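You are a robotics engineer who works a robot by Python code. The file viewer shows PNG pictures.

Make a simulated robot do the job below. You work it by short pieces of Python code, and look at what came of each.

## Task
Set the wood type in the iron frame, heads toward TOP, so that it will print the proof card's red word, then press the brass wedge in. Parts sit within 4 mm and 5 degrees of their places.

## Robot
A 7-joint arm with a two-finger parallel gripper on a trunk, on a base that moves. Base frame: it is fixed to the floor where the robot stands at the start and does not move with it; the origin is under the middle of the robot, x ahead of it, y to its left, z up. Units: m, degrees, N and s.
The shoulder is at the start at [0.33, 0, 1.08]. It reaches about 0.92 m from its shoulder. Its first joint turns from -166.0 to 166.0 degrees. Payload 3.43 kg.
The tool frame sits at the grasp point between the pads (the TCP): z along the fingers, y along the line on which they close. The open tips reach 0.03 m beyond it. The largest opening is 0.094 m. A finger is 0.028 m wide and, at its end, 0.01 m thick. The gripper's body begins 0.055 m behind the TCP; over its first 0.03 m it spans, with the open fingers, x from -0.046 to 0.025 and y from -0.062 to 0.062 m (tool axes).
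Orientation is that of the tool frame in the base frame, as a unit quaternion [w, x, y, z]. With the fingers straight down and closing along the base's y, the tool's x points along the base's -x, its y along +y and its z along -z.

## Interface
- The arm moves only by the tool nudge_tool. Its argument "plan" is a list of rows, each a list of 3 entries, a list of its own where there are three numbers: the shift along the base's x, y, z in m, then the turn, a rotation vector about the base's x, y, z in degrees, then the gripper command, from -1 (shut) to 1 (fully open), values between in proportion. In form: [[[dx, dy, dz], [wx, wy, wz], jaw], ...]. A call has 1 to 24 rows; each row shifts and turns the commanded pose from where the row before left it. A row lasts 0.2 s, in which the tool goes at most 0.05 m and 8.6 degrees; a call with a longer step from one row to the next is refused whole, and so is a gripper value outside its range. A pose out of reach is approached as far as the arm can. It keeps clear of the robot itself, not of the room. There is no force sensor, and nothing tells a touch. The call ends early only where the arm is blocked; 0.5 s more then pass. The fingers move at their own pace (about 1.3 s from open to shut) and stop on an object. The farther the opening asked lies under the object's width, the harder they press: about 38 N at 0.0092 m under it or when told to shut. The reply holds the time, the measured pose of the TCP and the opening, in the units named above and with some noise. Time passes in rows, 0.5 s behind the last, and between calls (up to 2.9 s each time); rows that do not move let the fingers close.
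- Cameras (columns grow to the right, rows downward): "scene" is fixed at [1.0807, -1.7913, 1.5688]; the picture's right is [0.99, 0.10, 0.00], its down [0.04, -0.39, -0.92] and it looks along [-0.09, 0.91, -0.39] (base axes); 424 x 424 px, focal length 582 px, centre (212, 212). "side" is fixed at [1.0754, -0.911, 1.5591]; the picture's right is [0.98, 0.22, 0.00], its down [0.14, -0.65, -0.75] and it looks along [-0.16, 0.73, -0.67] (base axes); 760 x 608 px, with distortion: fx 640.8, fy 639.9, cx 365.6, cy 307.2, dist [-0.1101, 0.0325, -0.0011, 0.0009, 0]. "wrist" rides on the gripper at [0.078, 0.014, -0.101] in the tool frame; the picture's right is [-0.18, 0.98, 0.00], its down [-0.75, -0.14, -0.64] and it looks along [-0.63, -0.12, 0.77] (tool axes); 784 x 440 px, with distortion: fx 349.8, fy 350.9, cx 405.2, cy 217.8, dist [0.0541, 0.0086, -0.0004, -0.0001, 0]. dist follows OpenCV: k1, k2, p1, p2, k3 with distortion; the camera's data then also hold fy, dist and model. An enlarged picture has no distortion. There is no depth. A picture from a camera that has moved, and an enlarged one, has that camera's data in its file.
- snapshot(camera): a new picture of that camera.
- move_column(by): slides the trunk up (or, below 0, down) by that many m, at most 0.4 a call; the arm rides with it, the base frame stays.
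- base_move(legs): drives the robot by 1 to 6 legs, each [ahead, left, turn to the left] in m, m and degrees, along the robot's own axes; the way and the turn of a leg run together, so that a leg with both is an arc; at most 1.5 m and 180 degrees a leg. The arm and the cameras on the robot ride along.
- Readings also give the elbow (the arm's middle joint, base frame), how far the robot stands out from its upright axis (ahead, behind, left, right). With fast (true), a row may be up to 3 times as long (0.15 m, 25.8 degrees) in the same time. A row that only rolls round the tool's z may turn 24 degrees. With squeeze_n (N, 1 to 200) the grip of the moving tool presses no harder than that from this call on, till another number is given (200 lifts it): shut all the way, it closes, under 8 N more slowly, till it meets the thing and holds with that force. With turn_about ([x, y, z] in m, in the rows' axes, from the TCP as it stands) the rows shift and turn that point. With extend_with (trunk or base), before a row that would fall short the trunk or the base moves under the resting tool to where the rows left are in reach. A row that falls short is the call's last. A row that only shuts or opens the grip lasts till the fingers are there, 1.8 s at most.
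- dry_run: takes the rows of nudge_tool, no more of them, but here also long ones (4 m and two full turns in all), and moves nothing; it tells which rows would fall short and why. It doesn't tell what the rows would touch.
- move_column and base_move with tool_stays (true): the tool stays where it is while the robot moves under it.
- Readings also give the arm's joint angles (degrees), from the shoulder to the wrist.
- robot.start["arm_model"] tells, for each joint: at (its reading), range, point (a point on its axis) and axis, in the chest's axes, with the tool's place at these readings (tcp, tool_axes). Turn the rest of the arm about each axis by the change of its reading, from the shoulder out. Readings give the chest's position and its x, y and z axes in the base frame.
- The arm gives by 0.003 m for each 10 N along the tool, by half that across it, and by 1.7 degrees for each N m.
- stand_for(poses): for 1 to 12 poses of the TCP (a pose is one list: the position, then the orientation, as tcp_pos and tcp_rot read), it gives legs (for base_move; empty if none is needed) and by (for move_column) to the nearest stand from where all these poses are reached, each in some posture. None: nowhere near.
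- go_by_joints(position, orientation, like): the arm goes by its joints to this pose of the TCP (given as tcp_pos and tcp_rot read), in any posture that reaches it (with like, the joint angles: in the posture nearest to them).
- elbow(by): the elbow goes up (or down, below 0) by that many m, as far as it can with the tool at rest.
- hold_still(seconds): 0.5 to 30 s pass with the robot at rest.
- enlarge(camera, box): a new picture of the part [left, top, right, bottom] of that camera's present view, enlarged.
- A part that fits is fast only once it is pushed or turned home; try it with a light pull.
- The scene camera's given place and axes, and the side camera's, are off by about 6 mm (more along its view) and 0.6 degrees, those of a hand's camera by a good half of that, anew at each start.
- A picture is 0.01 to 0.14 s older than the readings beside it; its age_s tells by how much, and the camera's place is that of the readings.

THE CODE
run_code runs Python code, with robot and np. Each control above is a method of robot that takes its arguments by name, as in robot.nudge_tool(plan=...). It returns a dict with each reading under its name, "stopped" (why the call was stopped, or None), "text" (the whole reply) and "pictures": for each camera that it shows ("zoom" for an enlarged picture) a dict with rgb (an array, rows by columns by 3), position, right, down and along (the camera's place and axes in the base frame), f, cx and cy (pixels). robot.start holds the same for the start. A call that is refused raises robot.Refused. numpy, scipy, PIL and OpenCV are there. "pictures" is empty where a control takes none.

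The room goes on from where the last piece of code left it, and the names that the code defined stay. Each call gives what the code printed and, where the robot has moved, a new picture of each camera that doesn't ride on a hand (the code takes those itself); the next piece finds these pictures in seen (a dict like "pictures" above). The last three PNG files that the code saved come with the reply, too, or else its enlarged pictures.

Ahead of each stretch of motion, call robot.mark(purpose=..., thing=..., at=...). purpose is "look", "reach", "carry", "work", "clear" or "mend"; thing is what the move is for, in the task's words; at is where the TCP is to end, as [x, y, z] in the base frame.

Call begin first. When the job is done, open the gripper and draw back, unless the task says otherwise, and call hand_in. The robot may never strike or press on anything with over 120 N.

Request:
begin()

```text
The code runs in /workdir/runs/start0.
time: 0.0
tcp_pos: [0.4504, 0.311, 0.9991]
tcp_rot: [-0.001, 0.0, 1.0, 0.0]
finger_gap: 0.0942
joint angles: [-125.1, 84.4, 63.5, 121.4, -99.4, -115.1, 2.9]
elbow: [0.1438, 0.3227, 1.0589]
trunk travel left (down, up): [-0.275, 0.335]
robot x, y, heading: [-0.0022, 0.0002, -0.0]
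stands out: [0.567, 0.44, 0.426, 0.29]
chest position: [0.3405, 0.0006, 1.0773]
chest axes: [[1.0, 0.0, -0.0091], [0.0, 1.0, -0.0001], [0.0091, 0.0001, 1.0]]
at 0 s; pictures: scene, side
```

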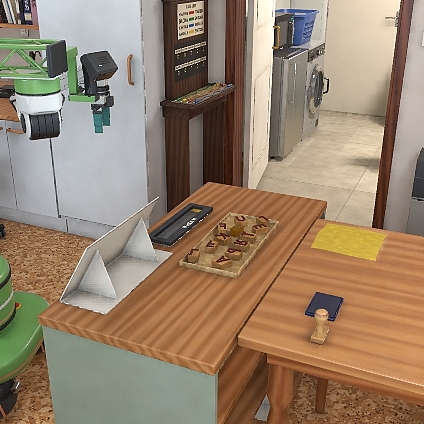

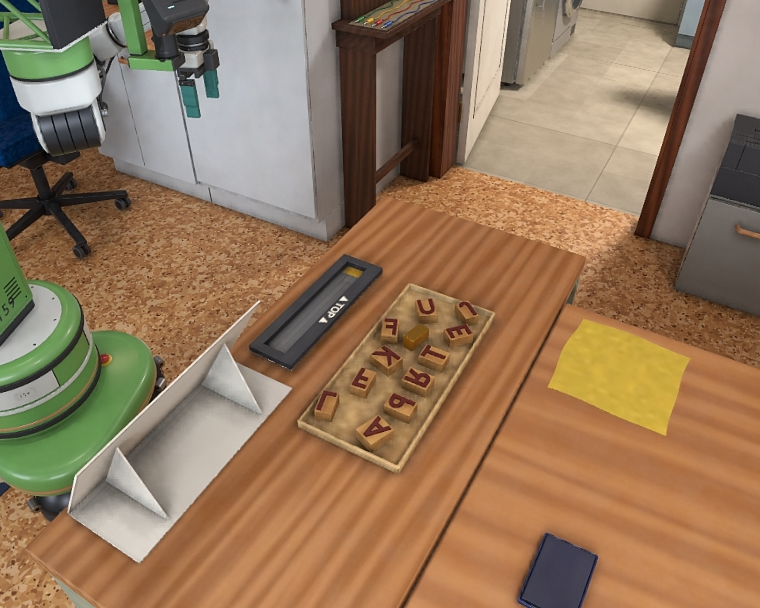

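```python
import json
print(robot.start.keys())
for k,v in robot.start.items():
    if k!='pictures': print(k, v)
for c,p in robot.start['pictures'].items():
    print(c,{k:v for k,v in p.items() if k!='rgb'})
from PIL import Image
def sv(p,name): Image.fromarray(np.asarray(p['rgb']).astype(np.uint8)).save(name)
z1=robot.enlarge(camera='side',box=[285,270,505,490])['pictures']['zoom']; sv(z1,'z1.png')
z2=robot.enlarge(camera='side',box=[240,235,400,395])['pictures']['zoom']; sv(z2,'z2.png')
w=robot.snapshot(camera='wrist')['pictures']['wrist']; sv(w,'w.png')
print({k:v for k,v in z1.items() if k!='rgb'}, z1['rgb'].shape)
print({k:v for k,v in w.items() if k!='rgb'})
```

```text
dict_keys(['stopped', 'text', 'time', 'tcp_pos', 'tcp_rot', 'finger_gap', 'joint angles', 'elbow', 'trunk travel left (down, up)', 'robot x, y, heading', 'stands out', 'chest position', 'chest axes', 'pictures', 'arm_model'])
stopped None
text time: 0.0
tcp_pos: [0.4504, 0.311, 0.9991]
tcp_rot: [-0.001, 0.0, 1.0, 0.0]
finger_gap: 0.0942
joint angles: [-125.1, 84.4, 63.5, 121.4, -99.4, -115.1, 2.9]
elbow: [0.1438, 0.3227, 1.0589]
trunk travel left (down, up): [-0.275, 0.335]
robot x, y, heading: [-0.0022, 0.0002, -0.0]
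stands out: [0.567, 0.44, 0.426, 0.29]
chest position: [0.3405, 0.0006, 1.0773]
chest axes: [[1.0, 0.0, -0.0091], [0.0, 1.0, -0.0001], [0.0091, 0.0001, 1.0]]
time 0.0
tcp_pos [0.4504, 0.311, 0.9991]
tcp_rot [-0.001, 0.0, 1.0, 0.0]
finger_gap 0.0942
joint angles [-125.1, 84.4, 63.5, 121.4, -99.4, -115.1, 2.9]
elbow [0.1438, 0.3227, 1.0589]
trunk travel left (down, up) [-0.275, 0.335]
robot x, y, heading [-0.0022, 0.0002, -0.0]
stands out [0.567, 0.44, 0.426, 0.29]
chest position [0.3405, 0.0006, 1.0773]
chest axes [[1.0, 0.0, -0.0091], [0.0, 1.0, -0.0001], [0.0091, 0.0001, 1.0]]
arm_model {'at': [-125.08, 84.35, 63.47, 121.4, -99.4, -115.06, 2.87], 'range': [[-164.0, 164.0], [-66.0, 124.0], [-147.0, 147.0], [2.0, 147.0], [-164.0, 164.0], [-115.0, 115.0], [-172.0, 172.0]], 'point': [[-0.0107, -0.0002, 0.1022], [-0.0098, -0.0002, 0.0022], [-0.0734, 0.0905, -0.0093], [-0.1953, 0.3226, -0.0193], [-0.1053, 0.3642, 0.0324], [0.0987, 0.3098, 0.1306], [0.0999, 0.3099, 0.0606]], 'axis': [[0.0091, 0.0001, -1.0], [0.8183, 0.5747, 0.0075], [-0.571, 0.8144, -0.1035], [0.4243, 0.1848, -0.8865], [0.8974, 0.0452, 0.4389], [0.0503, -0.9987, 0.0], [0.017, 0.0008, -0.9999]], 'slides': [False, False, False, False, False, False, False], 'tcp': [0.1022, 0.31, -0.0744], 'tool_axes': [[-0.9999, -0.0002, -0.017], [-0.0002, 1.0, 0.0008], [0.017, 0.0008, -0.9999]]}
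scene {'position': array([ 1.0807, -1.7913,  1.5688]), 'right': array([0.9948, 0.1019, 0.    ]), 'down': array([ 0.0402, -0.392 , -0.9191]), 'along': array([-0.0937,  0.9143, -0.394 ]), 'f': 582.5, 'cx': 212.0, 'cy': 212.0, 'age_s': 0.055}
wrist {'position': array([0.3736, 0.3258, 1.0996]), 'right': array([0.1845, 0.9828, 0.    ]), 'down': array([ 0.7545, -0.1417,  0.6408]), 'along': array([ 0.6298, -0.1182, -0.7677]), 'f': 349.8, 'cx': 405.2, 'cy': 217.8, 'fy': 350.9, 'dist': array([ 0.0541,  0.0086, -0.0004, -0.0001,  0.    ]), 'model': 'radial', 'age_s': 0.037}
side {'position': array([ 1.0754, -0.911 ,  1.5591]), 'right': array([0.9766, 0.2152, 0.    ]), 'down': array([ 0.1434, -0.6506, -0.7458]), 'along': array([-0.1605,  0.7283, -0.6662]), 'f': 640.8, 'cx': 365.6, 'cy': 307.2, 'fy': 639.9, 'dist': array([-0.1101,  0.0325, -0.0011,  0.0009,  0.    ]), 'model': 'radial', 'age_s': 0.074}
{'position': array([ 1.0754, -0.911 ,  1.5591]), 'right': array([0.9766, 0.2152, 0.    ]), 'down': array([ 0.1434, -0.6506, -0.7458]), 'along': array([-0.1605,  0.7283, -0.6662]), 'f': 1741.3, 'cx': 298.8, 'cy': 101.7, 'age_s': 0.074} (607, 760, 3)
{'position': array([0.3736, 0.3258, 1.0996]), 'right': array([0.1845, 0.9828, 0.    ]), 'down': array([ 0.7545, -0.1417,  0.6408]), 'along': array([ 0.6298, -0.1182, -0.7677]), 'f': 349.8, 'cx': 405.2, 'cy': 217.8, 'fy': 350.9, 'dist': array([ 0.0541,  0.0086, -0.0004, -0.0001,  0.    ]), 'model': 'radial', 'age_s': 0.037}
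at 0 s; pictures: z1.png, z2.png, w.png
```

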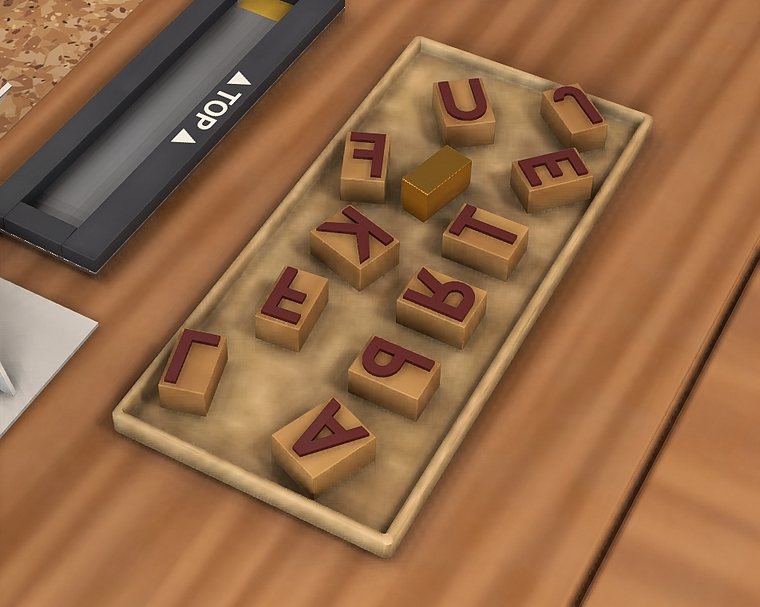

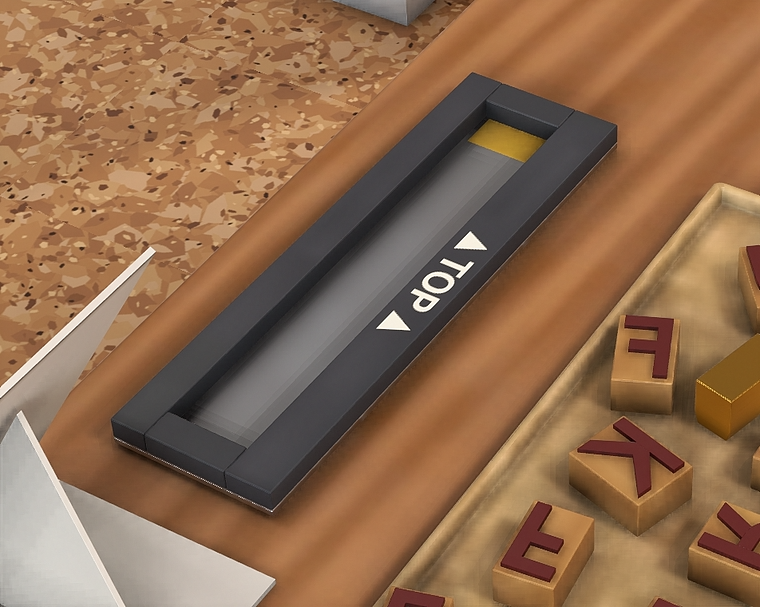

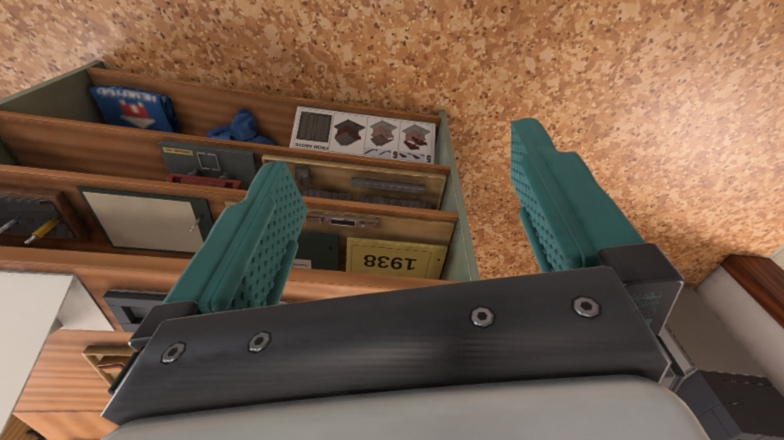

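```python
import cv2
from scipy.spatial.transform import Rotation as Rot
def ray(p,uv):
    uv=np.asarray(uv,float).reshape(-1,2)
    fy=p.get('fy',p['f'])
    if 'dist' in p:
        K=np.array([[p['f'],0,p['cx']],[0,fy,p['cy']],[0,0,1]])
        n=cv2.undistortPoints(uv.reshape(-1,1,2),K,np.asarray(p['dist'],float)).reshape(-1,2)
    else:
        n=np.c_[(uv[:,0]-p['cx'])/p['f'],(uv[:,1]-p['cy'])/fy]
    d=n[:,:1]*p['right']+n[:,1:]*p['down']+p['along']
    return d/np.linalg.norm(d,axis=1,keepdims=True)
def onz(p,uv,z):
    d=ray(p,uv); t=(z-p['position'][2])/d[:,2]
    return p['position']+t[:,None]*d
def proj(p,X):
    X=np.asarray(X,float).reshape(-1,3)-p['position']
    R=np.array([p['right'],p['down'],p['along']])
    c=X@R.T
    n=c[:,:2]/c[:,2:]
    if 'dist' in p:
        k1,k2,p1,p2,k3=p['dist']; x,y=n.T; r2=x*x+y*y
        g=1+k1*r2+k2*r2**2+k3*r2**3
        n=np.c_[x*g+2*p1*x*y+p2*(r2+2*x*x), y*g+p1*(r2+2*y*y)+2*p2*x*y]
    return np.c_[n[:,0]*p['f']+p['cx'], n[:,1]*p.get('fy',p['f'])+p['cy']]
def tri(obs):
    A=np.zeros((3,3));b=np.zeros(3)
    for p,uv in obs:
        d=ray(p,uv)[0];M=np.eye(3)-np.outer(d,d);A+=M;b+=M@p['position']
    X=np.linalg.solve(A,b)
    return X,[float(np.linalg.norm(np.cross(X-p['position'],ray(p,uv)[0]))) for p,uv in obs]
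s1=robot.enlarge(camera='scene',box=[140,180,290,300])['pictures']['zoom']; sv(s1,'s1.png')
s2=robot.enlarge(camera='scene',box=[40,180,190,330])['pictures']['zoom']; sv(s2,'s2.png')
z3=robot.enlarge(camera='side',box=[20,280,340,590])['pictures']['zoom']; sv(z3,'z3.png')
print(s1['rgb'].shape,s2['rgb'].shape,z3['rgb'].shape)
```

```text
(424, 424, 3) (424, 424, 3) (607, 760, 3)
at 0 s; pictures: s1.png, s2.png, z3.png
```

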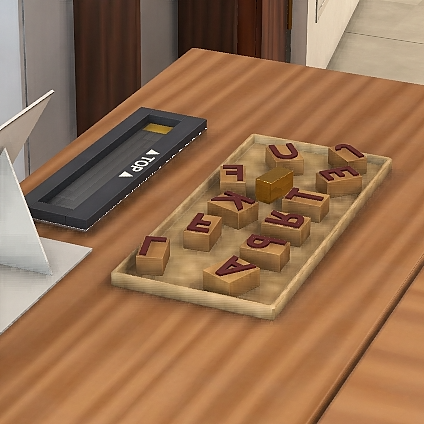

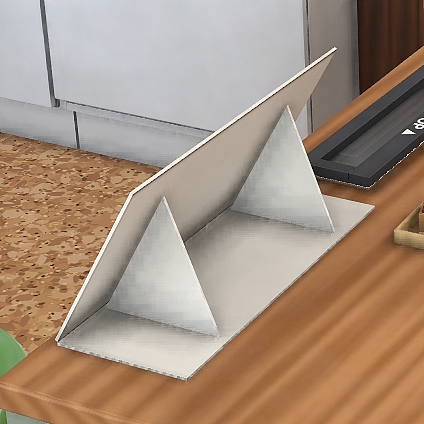

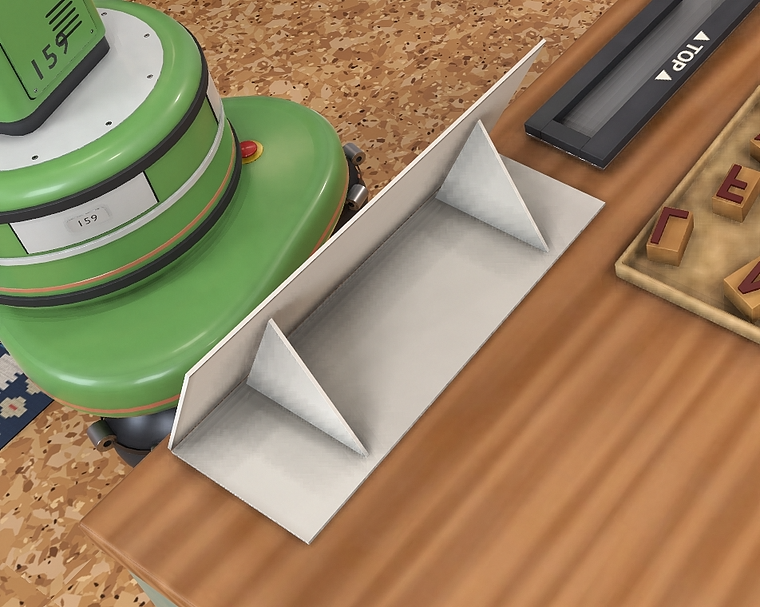

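```python
np.set_printoptions(precision=4,suppress=True)
pairs={'tray near-right top':[(z1,(388,545)),(s1,(273,310))],
'tray near-left top':[(z1,(114,413)),(s1,(111,274))],
'tray far-left':[(z1,(417,38)),(s1,(253,134))],
'tray far-right':[(z1,(652,117)),(s1,(391,158))],
'frame far left':[(z2,(472,72)),(s1,(141,107))],
'frame far right':[(z2,(617,126)),(s1,(207,120))],
'frame near right':[(z2,(272,495)),(s1,(89,220))],
'card top far':[(z3,(544,40)),(s2,(335,48))],
'card top near':[(z3,(187,375)),(s2,(131,193))],
'card bot near':[(z3,(171,450)),(s2,(57,343))],
'base near':[(z3,(309,543)),(s2,(187,379))],
'base far':[(z3,(604,203)),(s2,(375,206))],
}
for k,o in pairs.items(): print(k,*tri(o))
sd=robot.start['pictures']['side']; sc=robot.start['pictures']['scene']
print('table corner',tri([(sd,(384,196)),(sc,(208,182))]))
print('table corner',tri([(sd,(585,257)),(sc,(326,202))]))
print('table corner',tri([(sd,(26,551)),(sc,(39,318))]))
```

```text
tray near-right top [ 1.0065 -0.3888  0.78  ] [0.001601574690237212, 0.0016015746902369623]
tray near-left top [ 0.8409 -0.3386  0.7831] [0.0029153195530657538, 0.0029153195530656952]
tray far-left [0.9562 0.005  0.7958] [0.00039018189731567627, 0.0003901818973154409]
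tray far-right [ 1.1196 -0.0348  0.7898] [0.0002740789010336784, 0.0002740789010337153]
frame far left [0.815  0.0649 0.7996] [0.001959404675833031, 0.001959404675833313]
frame far right [0.8983 0.0396 0.7968] [0.0009577430529492159, 0.000957743052949294]
frame near right [ 0.8013 -0.2403  0.7938] [0.0019295422566198187, 0.0019295422566201717]
card top far [ 0.7722 -0.2634  0.9495] [0.002462987893899968, 0.002462987893900189]
card top near [ 0.6606 -0.5899  0.9421] [0.003881396805170142, 0.003881396805170258]
card bot near [ 0.5686 -0.5596  0.7701] [0.004866807548446586, 0.00486680754844646]
base near [ 0.6998 -0.6014  0.7685] [0.004258788545099994, 0.00425878854510017]
base far [ 0.8101 -0.273   0.777 ] [0.0023082096760187617, 0.0023082096760189664]
table corner (array([0.8504, 0.3024, 0.7916]), [0.0002600191100232839, 0.00026001911002320653])
table corner (array([1.2933, 0.205 , 0.7663]), [0.00022454451680167922, 0.0002245445168016224])
table corner (array([ 0.5342, -0.6211,  0.7585]), [0.003951142464005886, 0.003951142464005906])
at 0 s; pictures: none, as the robot has not moved
```

```python
def rect(p,z,c,ang,wx,wy,res=0.0004):
    # top view: image up = direction ang (deg from +x), image right = up turned by -90
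    a=np.radians(ang);up=np.array([np.cos(a),np.sin(a),0]);rt=np.array([np.sin(a),-np.cos(a),0])
    W=int(wx/res);H=int(wy/res)
    u,v=np.meshgrid(np.arange(W),np.arange(H))
    X=np.array([c[0],c[1],z])+((u-W/2)*res)[...,None]*rt-((v-H/2)*res)[...,None]*up
    q=proj(p,X.reshape(-1,3)).reshape(H,W,2).astype(np.float32)
    im=cv2.remap(np.asarray(p['rgb']).astype(np.uint8),q[...,0],q[...,1],cv2.INTER_CUBIC)
    f=lambda uv:(np.array([c[0],c[1],z])+((np.asarray(uv,float).reshape(-1,2)[:,:1]-W/2)*res)*rt-((np.asarray(uv,float).reshape(-1,2)[:,1:]-H/2)*res)*up)
    return im,f
im,f1=rect(z1,0.805,(0.975,-0.195),-18,0.42,0.24)
Image.fromarray(im).save('r1.png')
im,f2=rect(z2,0.795,(0.81,-0.09),-18,0.36,0.16)
Image.fromarray(im).save('r2.png')
za=robot.enlarge(camera='side',box=[370,285,495,385])['pictures']['zoom']; sv(za,'za.png')
```

```text
at 0 s; pictures: r1.png, r2.png, za.png
```

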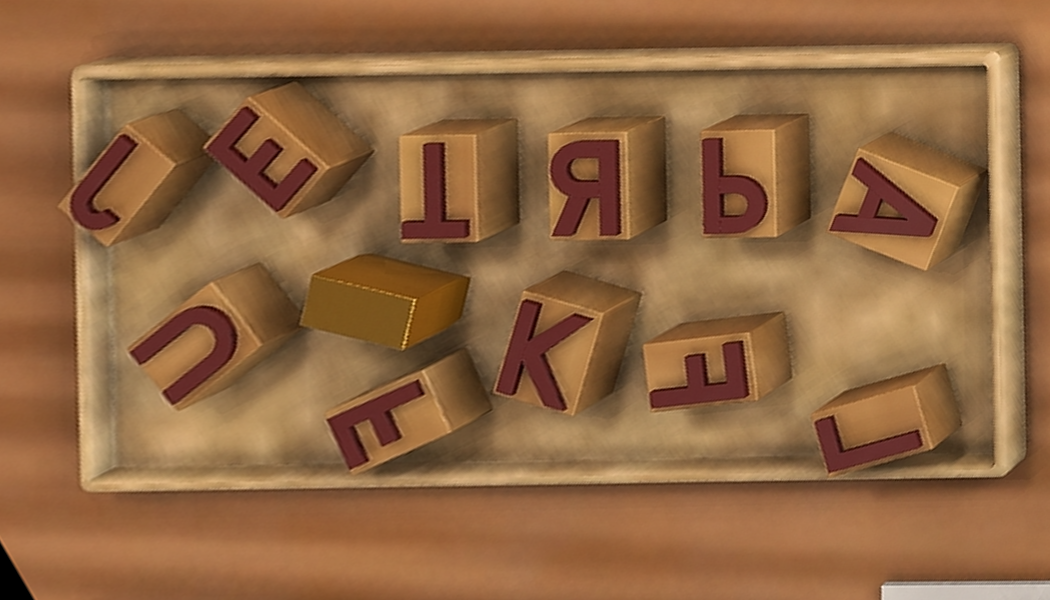

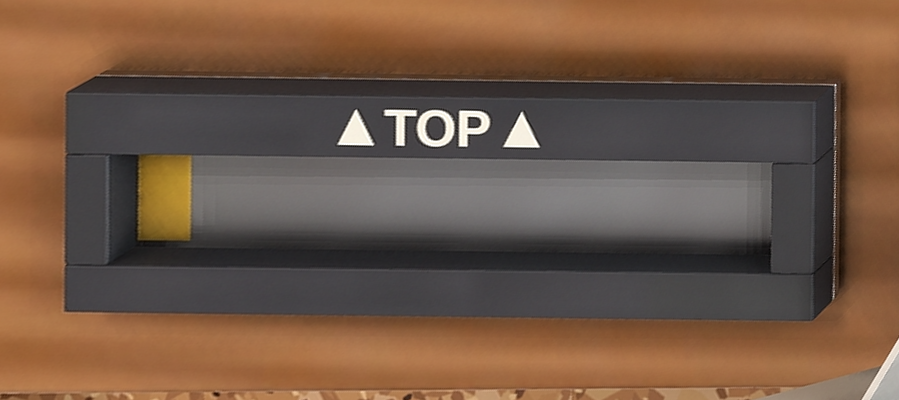

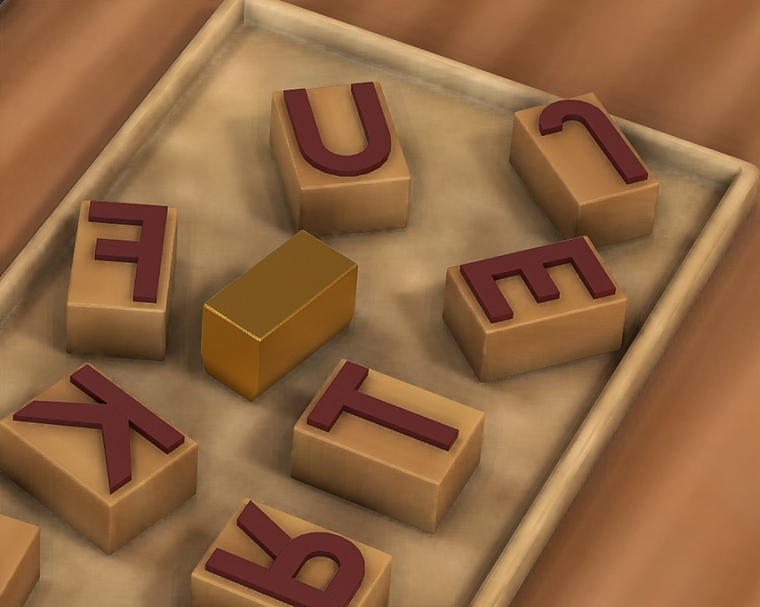

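```python
g1=robot.enlarge(camera='scene',box=[50,40,150,140])['pictures']['zoom']; sv(g1,'g1.png')
g2=robot.enlarge(camera='side',box=[90,0,250,128])['pictures']['zoom']; sv(g2,'g2.png')
g3=robot.enlarge(camera='wrist',box=[0,250,200,440])['pictures']['zoom']; sv(g3,'g3.png')
tcp=np.array(robot.start['tcp_pos'])
print(proj(g1,[tcp,tcp+[0,0,-0.03],tcp+[0,0,0.055],tcp+[0,0,0.12],tcp+[0.05,0,0.12],tcp+[-0.078,0.014,0.101],tcp+[0,0,0.205]]))
print(proj(g2,[tcp,tcp+[0,0,-0.03],tcp+[0,0,0.055],tcp+[0,0,0.12],tcp+[0.05,0,0.12],tcp+[-0.078,0.014,0.101],tcp+[0,0,0.205]]))
```

```text
[[224.6845 364.4656]
 [227.1483 397.1196]
 [220.0983 303.6819]
 [214.5595 230.2731]
 [270.5703 231.4925]
 [134.468  246.5593]
 [207.115  131.607 ]]
[[550.9049 441.5267]
 [561.1554 500.3405]
 [531.3104 329.0991]
 [506.7107 187.9539]
 [608.5722 196.0104]
 [372.458  207.4091]
 [471.9216 -11.6553]]
at 0 s; pictures: g1.png, g2.png, g3.png
```

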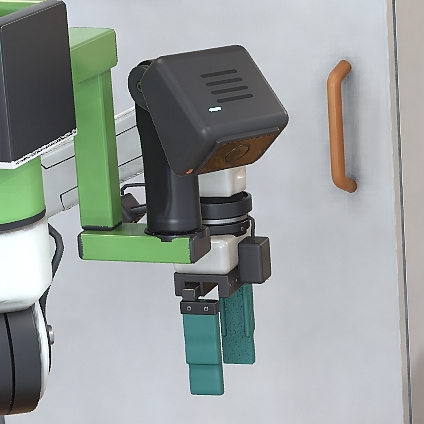

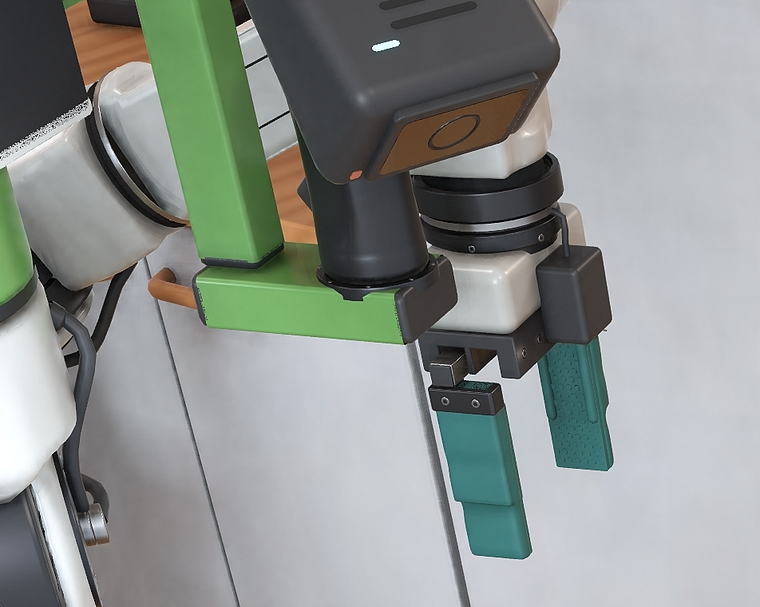

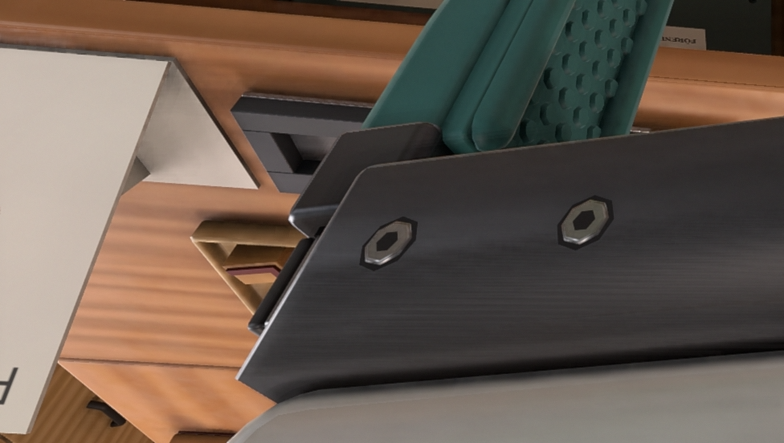

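```python
AM=robot.start['arm_model']
q0=np.array(AM['at']);PT=np.array(AM['point']);AX=np.array(AM['axis']);AX/=np.linalg.norm(AX,axis=1,keepdims=True)
RG=np.array(AM['range'])
def fk(q):
    R=np.eye(3);t=np.zeros(3);pts=[]
    for i in range(7):
        pts.append(R@PT[i]+t)
        Ri=Rot.from_rotvec(AX[i]*np.radians(q[i]-q0[i])).as_matrix()
        t=R@(PT[i]-Ri@PT[i])+t;R=R@Ri
    return R@np.array(AM['tcp'])+t,R@np.array(AM['tool_axes']).T,np.array(pts)
print('head bracket', tri([(g1,(208,250)),(g2,(456,290))]), tri([(g1,(82,258)),(g2,(207,327))]))
print('head',tri([(g1,(190,172)),(g2,(356,174))]),tri([(g1,(236,154)),(g2,(454,131))]))
for z in (0.1,0.2,0.3): print('base front',onz(sd,[(155,352),(160,372),(140,410)],z))
R0=np.diag([-1.,1,-1])
def Rz(a): return Rot.from_euler('z',a,degrees=True).as_matrix()
def quat(R):
    x,y,z,w=Rot.from_matrix(R).as_quat();return [w,x,y,z]
def Rq(q): return Rot.from_quat([q[1],q[2],q[3],q[0]]).as_matrix()
ps=[list(p)+quat(Rz(y)@R0) for p,y in [((0.77,-0.195,0.825),-108),((0.85,0.03,0.825),-108),((1.07,-0.05,0.825),-108),((0.97,-0.33,0.825),0),((0.87,-0.31,0.825),0),((1.03,-0.18,0.825),72)]]
print(robot.stand_for(poses=ps)['text'])
for k,(uv) in {'J':(110,190),'E':(265,160),'T':(437,188),'R':(588,186),'P':(738,183),'A':(892,205),'U':(185,345),'F1':(385,420),'K':(545,352),'F2':(697,372),'L':(868,435),'W':(360,305)}.items(): print(k,f1(uv))
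```

```text
head bracket (array([0.4882, 0.1706, 1.1295]), [0.004356405032062731, 0.004356405032062577]) (array([0.4034, 0.1126, 1.1311]), [0.007221003806179402, 0.007221003806179876])
head (array([0.5086, 0.0734, 1.21  ]), [0.0054322789854346085, 0.005432278985434593]) (array([0.5388, 0.0979, 1.2199]), [0.00545999559027306, 0.005459995590272638])
base front [[0.1105 0.3273 0.1   ]
 [0.1652 0.2508 0.1   ]
 [0.1738 0.0973 0.1   ]]
base front [[0.1766 0.2424 0.2   ]
 [0.2276 0.1712 0.2   ]
 [0.2356 0.0282 0.2   ]]
base front [[ 0.2427  0.1576  0.3   ]
 [ 0.2899  0.0915  0.3   ]
 [ 0.2974 -0.0409  0.3   ]]
legs: [[0.225, 0.0, 0.0]]
by: 0.0
J [[ 1.0681 -0.0507  0.805 ]]
E [[ 1.0604 -0.1134  0.805 ]]
T [[ 1.0285 -0.1754  0.805 ]]
R [[ 1.0106 -0.2331  0.805 ]]
P [[ 0.9932 -0.2905  0.805 ]]
A [[ 0.9658 -0.3464  0.805 ]]
U [[ 0.9999 -0.0601  0.805 ]]
F1 [[ 0.9467 -0.1269  0.805 ]]
K [[ 0.9527 -0.1962  0.805 ]]
F2 [[ 0.9263 -0.2515  0.805 ]]
L [[ 0.8812 -0.3088  0.805 ]]
W [[ 0.9935 -0.1316  0.805 ]]
at 0 s; pictures: scene, side
```

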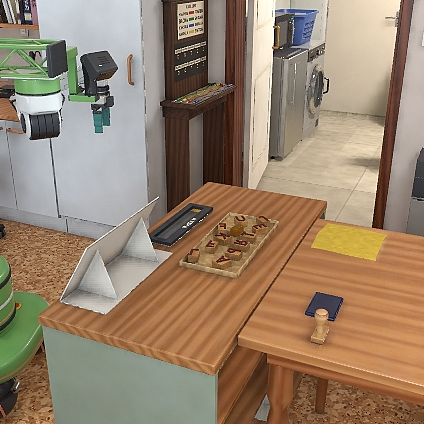

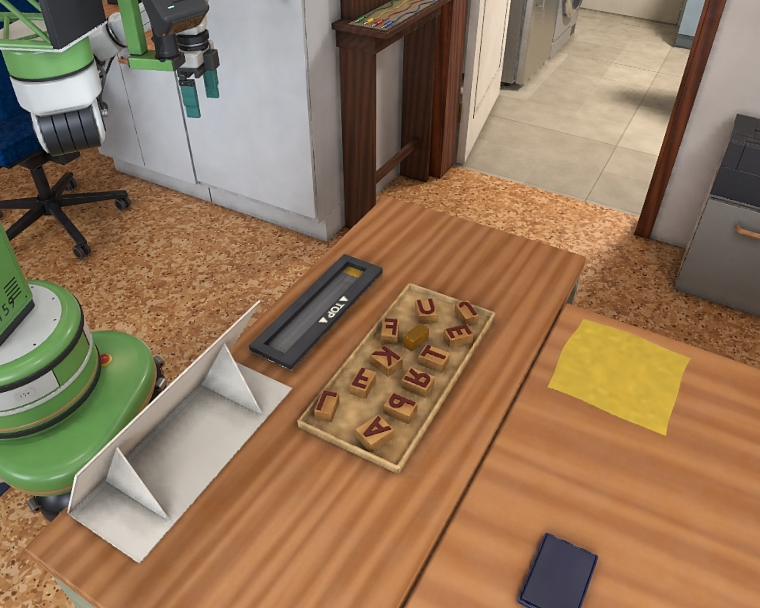

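```python
Rt0=Rq(robot.start['tcp_rot']);t0=np.array(robot.start['tcp_pos'])
w0=robot.start['pictures']['wrist']
CAMP=Rt0.T@(w0['position']-t0); CAMR=Rt0.T@np.array([w0['right'],w0['down'],w0['along']]).T
print(CAMP,CAMR.T)
def wcam(t,R):
    M=R@CAMR
    return dict(position=np.asarray(t)+R@CAMP,right=M[:,0],down=M[:,1],along=M[:,2],f=w0['f'],fy=w0['fy'],cx=w0['cx'],cy=w0['cy'],dist=w0['dist'])
card=np.array([[0.7722,-0.2634,0.9495],[0.6606,-0.5899,0.9421],[0.5686,-0.5596,0.7701],[0.680,-0.233,0.777]])
print(proj(w0,card))
from PIL import ImageDraw
tiles=[]
for (bx,by,hd,col) in [(0.19,0,-18,0.12),(0.19,-0.05,-25,0.12),(0.19,0.0,-30,0.12),(0.19,-0.1,-18,0.12),(0.2,0.05,-35,0.12),(0.19,-0.08,-22,0.15)]:
    t=Rz(hd)@t0+[bx,by,col];R=Rz(hd)@Rt0
    q=proj(wcam(t,R),card)
    im=Image.fromarray(w['rgb'].astype(np.uint8));d=ImageDraw.Draw(im);d.polygon([tuple(x) for x in q],outline=(255,0,0),width=3);d.text((300,20),str((bx,by,hd,col)),fill=(255,255,255))
    tiles.append(np.array(im.resize((588,330))))
    print((bx,by,hd,col),t,q.round(0).tolist(),'shoulder',Rz(hd)@[0.33,0,1.08]+[bx,by,col])
Image.fromarray(np.vstack([np.hstack(tiles[i:i+2]) for i in (0,2,4)])).save('t.png')
```

```text
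[ 0.077   0.0148 -0.1003] [[-0.1845  0.9828 -0.0004]
 [-0.7532 -0.1417 -0.6423]
 [-0.6313 -0.1182  0.7664]]
[[ -50.5713  478.031 ]
 [-631.8485  518.4746]
 [-350.0471  273.1717]
 [  44.0194  293.8734]]
(0.19, 0, -18, 0.12) [0.7145 0.1566 1.1191] [[108.0, 288.0], [-196.0, 324.0], [-108.0, 171.0], [140.0, 141.0]] shoulder [ 0.5038 -0.102   1.2   ]
(0.19, -0.05, -25, 0.12) [0.7296 0.0415 1.1191] [[203.0, 263.0], [-55.0, 319.0], [-5.0, 176.0], [212.0, 116.0]] shoulder [ 0.4891 -0.1895  1.2   ]
(0.19, 0.0, -30, 0.12) [0.7356 0.0441 1.1191] [[220.0, 273.0], [-4.0, 338.0], [32.0, 202.0], [221.0, 130.0]] shoulder [ 0.4758 -0.165   1.2   ]
(0.19, -0.1, -18, 0.12) [0.7145 0.0566 1.1191] [[171.0, 258.0], [-142.0, 295.0], [-64.0, 141.0], [193.0, 108.0]] shoulder [ 0.5038 -0.202   1.2   ]
(0.2, 0.05, -35, 0.12) [0.7473 0.0464 1.1191] [[233.0, 279.0], [37.0, 352.0], [62.0, 223.0], [227.0, 140.0]] shoulder [ 0.4703 -0.1393  1.2   ]
(0.19, -0.08, -22, 0.15) [0.7241 0.0396 1.1491] [[206.0, 239.0], [-57.0, 285.0], [-5.0, 148.0], [217.0, 100.0]] shoulder [ 0.496  -0.2036  1.23  ]
at 0 s; pictures: t.png
```

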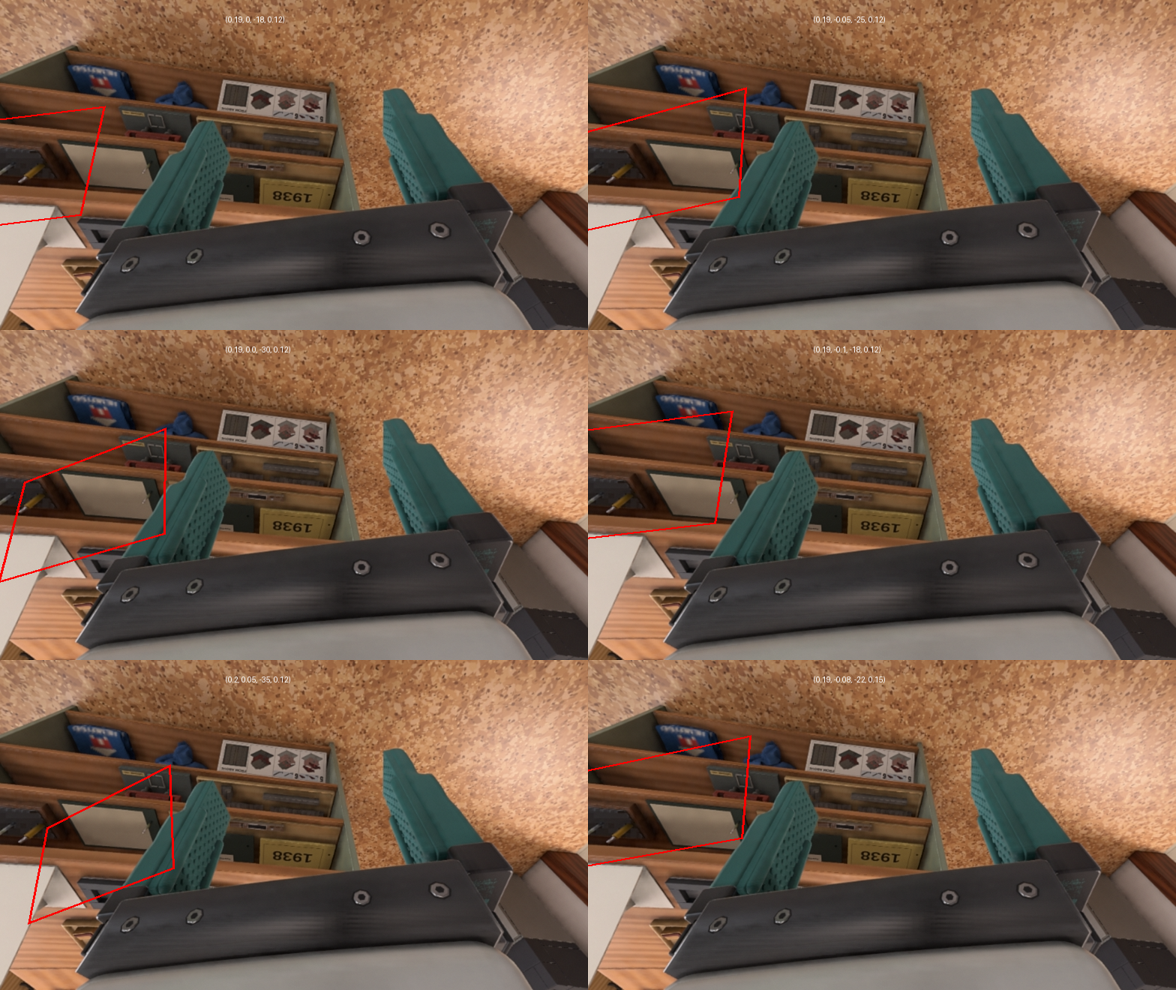

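```python
robot.mark(purpose='reach',thing='wood type (stand at the bench, proof card in view)',at=[0.745,0.03,1.14])
r=robot.move_column(by=0.14);print(r['text'])
r=robot.base_move(legs=[[0.19,0.06,-33]]);print(r['text'])
rA=robot.snapshot(camera='wrist');wA=rA['pictures']['wrist'];sv(wA,'w.png')
c1=robot.enlarge(camera='wrist',box=[0,100,280,380])['pictures']['zoom']
Image.fromarray(c1['rgb'].astype(np.uint8)).rotate(180).save('c1.png')
```

```text
time: 2.3
tcp_pos: [0.4507, 0.3104, 1.1384]
tcp_rot: [-0.001, 0.0, 1.0, 0.0]
finger_gap: 0.0942
joint angles: [-125.1, 84.5, 63.1, 121.4, -99.7, -115.3, 2.8]
elbow: [0.1438, 0.3213, 1.1962]
trunk travel left (down, up): [-0.415, 0.195]
robot x, y, heading: [-0.0022, 0.0002, -0.0]
stands out: [0.568, 0.439, 0.426, 0.29]
chest position: [0.3413, 0.0007, 1.2155]
chest axes: [[1.0, 0.0, -0.0091], [0.0, 1.0, -0.0002], [0.0091, 0.0002, 1.0]]
time: 4.3
tcp_pos: [0.7426, 0.017, 1.1385]
tcp_rot: [0.0, 0.286, 0.958, 0.0]
finger_gap: 0.0942
joint angles: [-123.5, 84.8, 64.0, 120.8, -99.2, -115.1, 1.8]
elbow: [0.5067, 0.192, 1.2023]
trunk travel left (down, up): [-0.412, 0.198]
robot x, y, heading: [0.1946, 0.0046, -32.9]
stands out: [0.555, 0.45, 0.428, 0.332]
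chest position: [0.4735, -0.1775, 1.2175]
chest axes: [[0.8365, -0.548, 0.0002], [0.548, 0.8365, -0.0001], [-0.0001, 0.0002, 1.0]]
at 4 s; pictures: scene, side, w.png, c1.png
```

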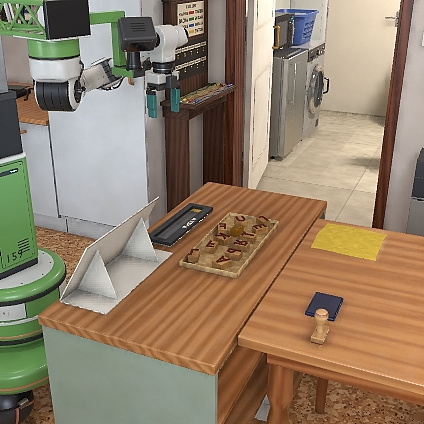

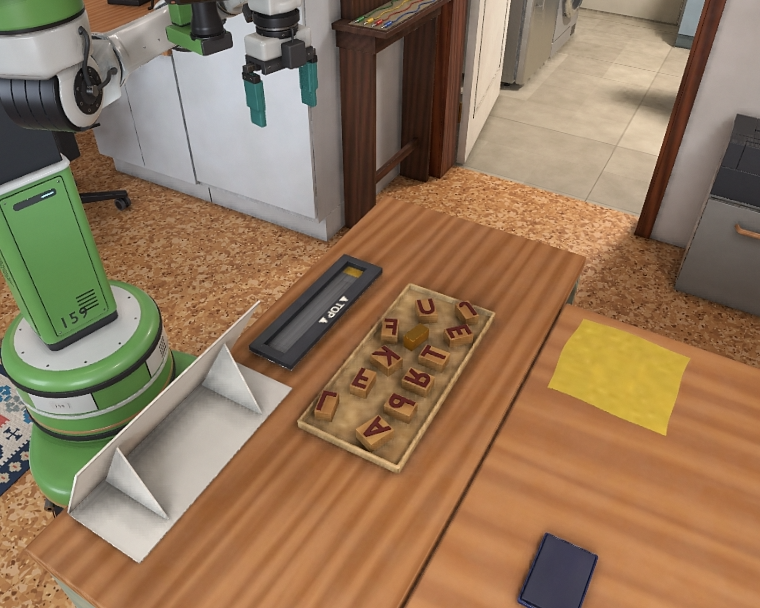

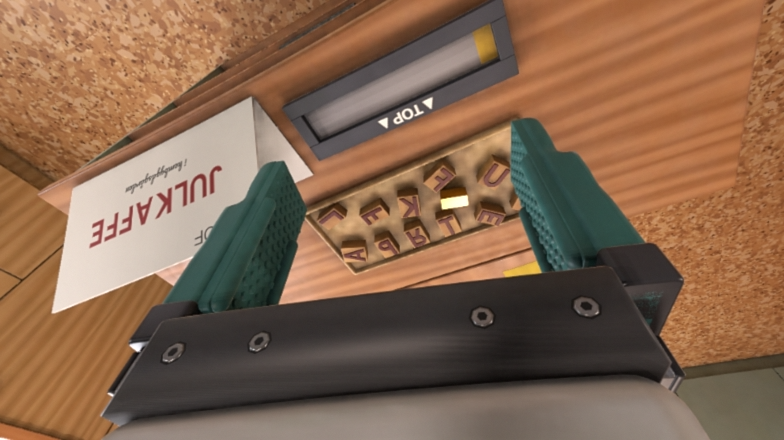

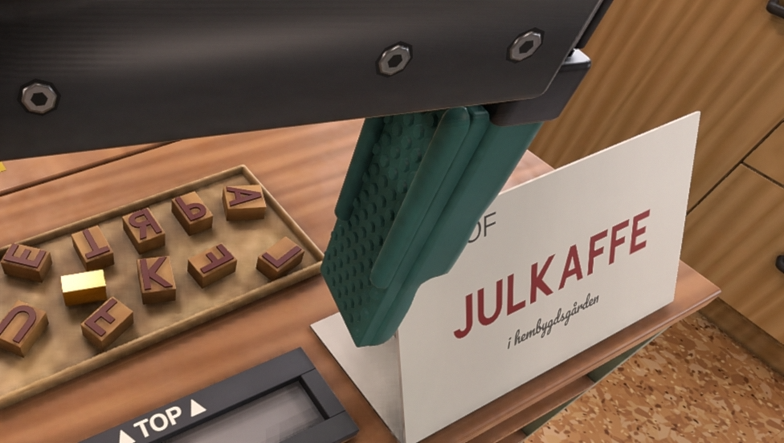

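```python
def mosaic(cam,box,Z=5.5):
    W,H={'side':(760,608),'wrist':(784,440),'scene':(424,424)}[cam]
    bw,bh=W/Z,H/Z
    nx=max(1,int(np.ceil((box[2]-box[0]-bw)/(bw*0.85)))+1);ny=max(1,int(np.ceil((box[3]-box[1]-bh)/(bh*0.85)))+1)
    xs=np.linspace(box[0],box[2]-bw,nx) if nx>1 else [(box[0]+box[2]-bw)/2]
    ys=np.linspace(box[1],box[3]-bh,ny) if ny>1 else [(box[1]+box[3]-bh)/2]
    T=[]
    for y in ys:
        for x in xs:
            x=min(max(x,0),W-bw);y=min(max(y,0),H-bh)
            rr=robot.enlarge(camera=cam,box=[float(x),float(y),float(x+bw),float(y+bh)])
            T.append((rr['pictures']['zoom'],rr))
    return T
T=mosaic('wrist',[275,0,530,165])
for z,rr in T: print({k:v for k,v in z.items() if k!='rgb'},z['rgb'].shape, rr.get('tcp_pos'),rr.get('tcp_rot'))
print(T[0][1]['text'])
```

```text
{'position': array([0.6872, 0.071 , 1.2405]), 'right': array([0.6922, 0.7217, 0.0013]), 'down': array([ 0.5537, -0.5322,  0.6405]), 'along': array([ 0.4629, -0.4426, -0.7679]), 'f': 1954.5, 'cx': 715.6, 'cy': 1192.7, 'age_s': 0.028} (443, 784, 3) None None
{'position': array([0.6872, 0.071 , 1.2405]), 'right': array([0.6922, 0.7217, 0.0013]), 'down': array([ 0.5537, -0.5322,  0.6405]), 'along': array([ 0.4629, -0.4426, -0.7679]), 'f': 1953.3, 'cx': 97.7, 'cy': 1192.1, 'age_s': 0.028} (443, 784, 3) None None
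{'position': array([0.6872, 0.071 , 1.2405]), 'right': array([0.6922, 0.7217, 0.0013]), 'down': array([ 0.5537, -0.5322,  0.6405]), 'along': array([ 0.4629, -0.4426, -0.7679]), 'f': 1946.7, 'cx': 715.9, 'cy': 962.1, 'age_s': 0.028} (443, 784, 3) None None
{'position': array([0.6872, 0.071 , 1.2405]), 'right': array([0.6922, 0.7217, 0.0013]), 'down': array([ 0.5537, -0.5322,  0.6405]), 'along': array([ 0.4629, -0.4426, -0.7679]), 'f': 1944.6, 'cx': 97.7, 'cy': 961.5, 'age_s': 0.028} (443, 784, 3) None None
{'position': array([0.6872, 0.071 , 1.2405]), 'right': array([0.6922, 0.7217, 0.0013]), 'down': array([ 0.5537, -0.5322,  0.6405]), 'along': array([ 0.4629, -0.4426, -0.7679]), 'f': 1940.2, 'cx': 715.6, 'cy': 730.4, 'age_s': 0.028} (443, 784, 3) None None
{'position': array([0.6872, 0.071 , 1.2405]), 'right': array([0.6922, 0.7217, 0.0013]), 'down': array([ 0.5537, -0.5322,  0.6405]), 'along': array([ 0.4629, -0.4426, -0.7679]), 'f': 1939.2, 'cx': 97.8, 'cy': 730.2, 'age_s': 0.028} (443, 784, 3) None None
5.59 times; it has an f, cx and cy of its own
at 4 s; pictures: 022_zoom.png, 023_zoom.png, 024_zoom.png
```

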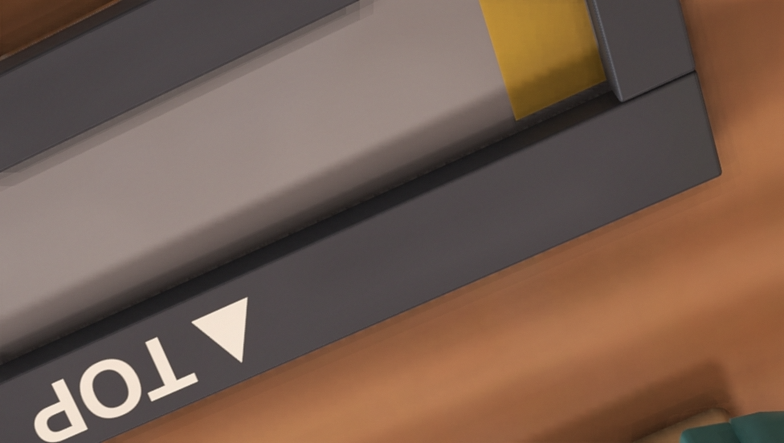

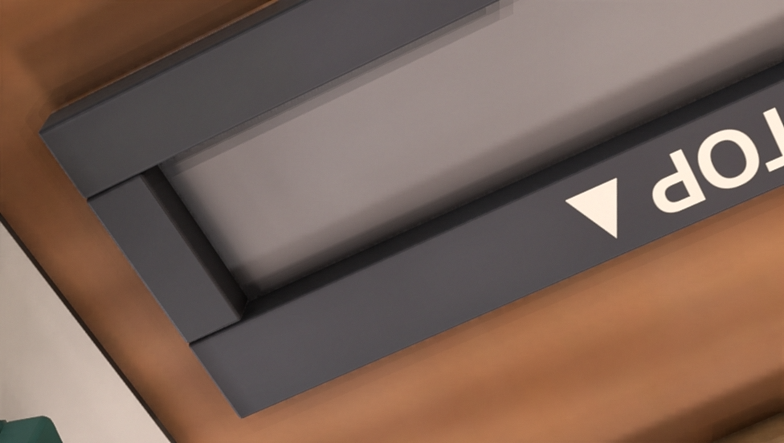

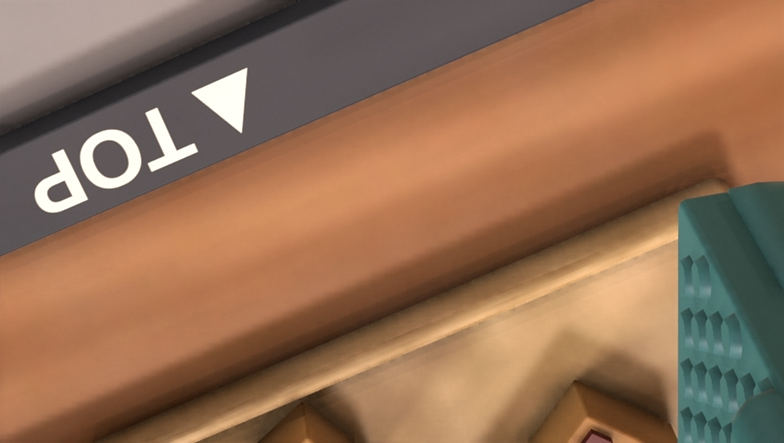

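```python
print(rA.keys(), rA['text'])
def comp(T,F=None):
    zs=[t[0] if isinstance(t,tuple) else t for t in T]
    F=F or float(np.mean([z['f'] for z in zs]))
    lo=np.min([[-z['cx']/z['f'],-z['cy']/z['f']] for z in zs],0);hi=np.max([[(z['rgb'].shape[1]-z['cx'])/z['f'],(z['rgb'].shape[0]-z['cy'])/z['f']] for z in zs],0)
    W,H=np.ceil((hi-lo)*F).astype(int);cx,cy=-lo*F
    acc=np.zeros((H,W,3),np.float32);ws=np.zeros((H,W),np.float32)
    for z in zs:
        s=F/z['f'];M=np.array([[s,0,cx-s*z['cx']],[0,s,cy-s*z['cy']]])
        h,w_=z['rgb'].shape[:2]
        wt=(np.minimum(np.arange(h),np.arange(h)[::-1])[:,None]*np.minimum(np.arange(w_),np.arange(w_)[::-1])[None,:]).astype(np.float32)
        a=cv2.warpAffine(z['rgb'].astype(np.float32),M,(int(W),int(H)),flags=cv2.INTER_CUBIC,borderMode=cv2.BORDER_REPLICATE);b=cv2.warpAffine(wt,M,(int(W),int(H)))
        acc+=a*b[...,None];ws+=b
    out={k:zs[0][k] for k in ('position','right','down','along')}
    out.update(f=F,cx=cx,cy=cy,rgb=np.clip(acc/np.maximum(ws,1e-6)[...,None],0,255).astype(np.uint8))
    return out
WA=comp(T+mosaic('wrist',[255,110,560,290]))
SD=comp(mosaic('side',[243,247,502,478]))
SC=comp(mosaic('scene',[143,195,285,285]))
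SDgA=comp(mosaic('side',[225,20,335,135]))
SCgA=comp(mosaic('scene',[130,55,200,125]))
print(WA['rgb'].shape,SD['rgb'].shape,SC['rgb'].shape)
sv(WA,'WA.png');sv(SD,'SD.png');sv(SDgA,'SDgA.png')
```

```text
dict_keys(['stopped', 'text', 'taken', 'pictures']) taken
(1587, 1677, 3) (1270, 1432, 3) (495, 781, 3)
at 4 s; pictures: WA.png, SD.png, SDgA.png
```

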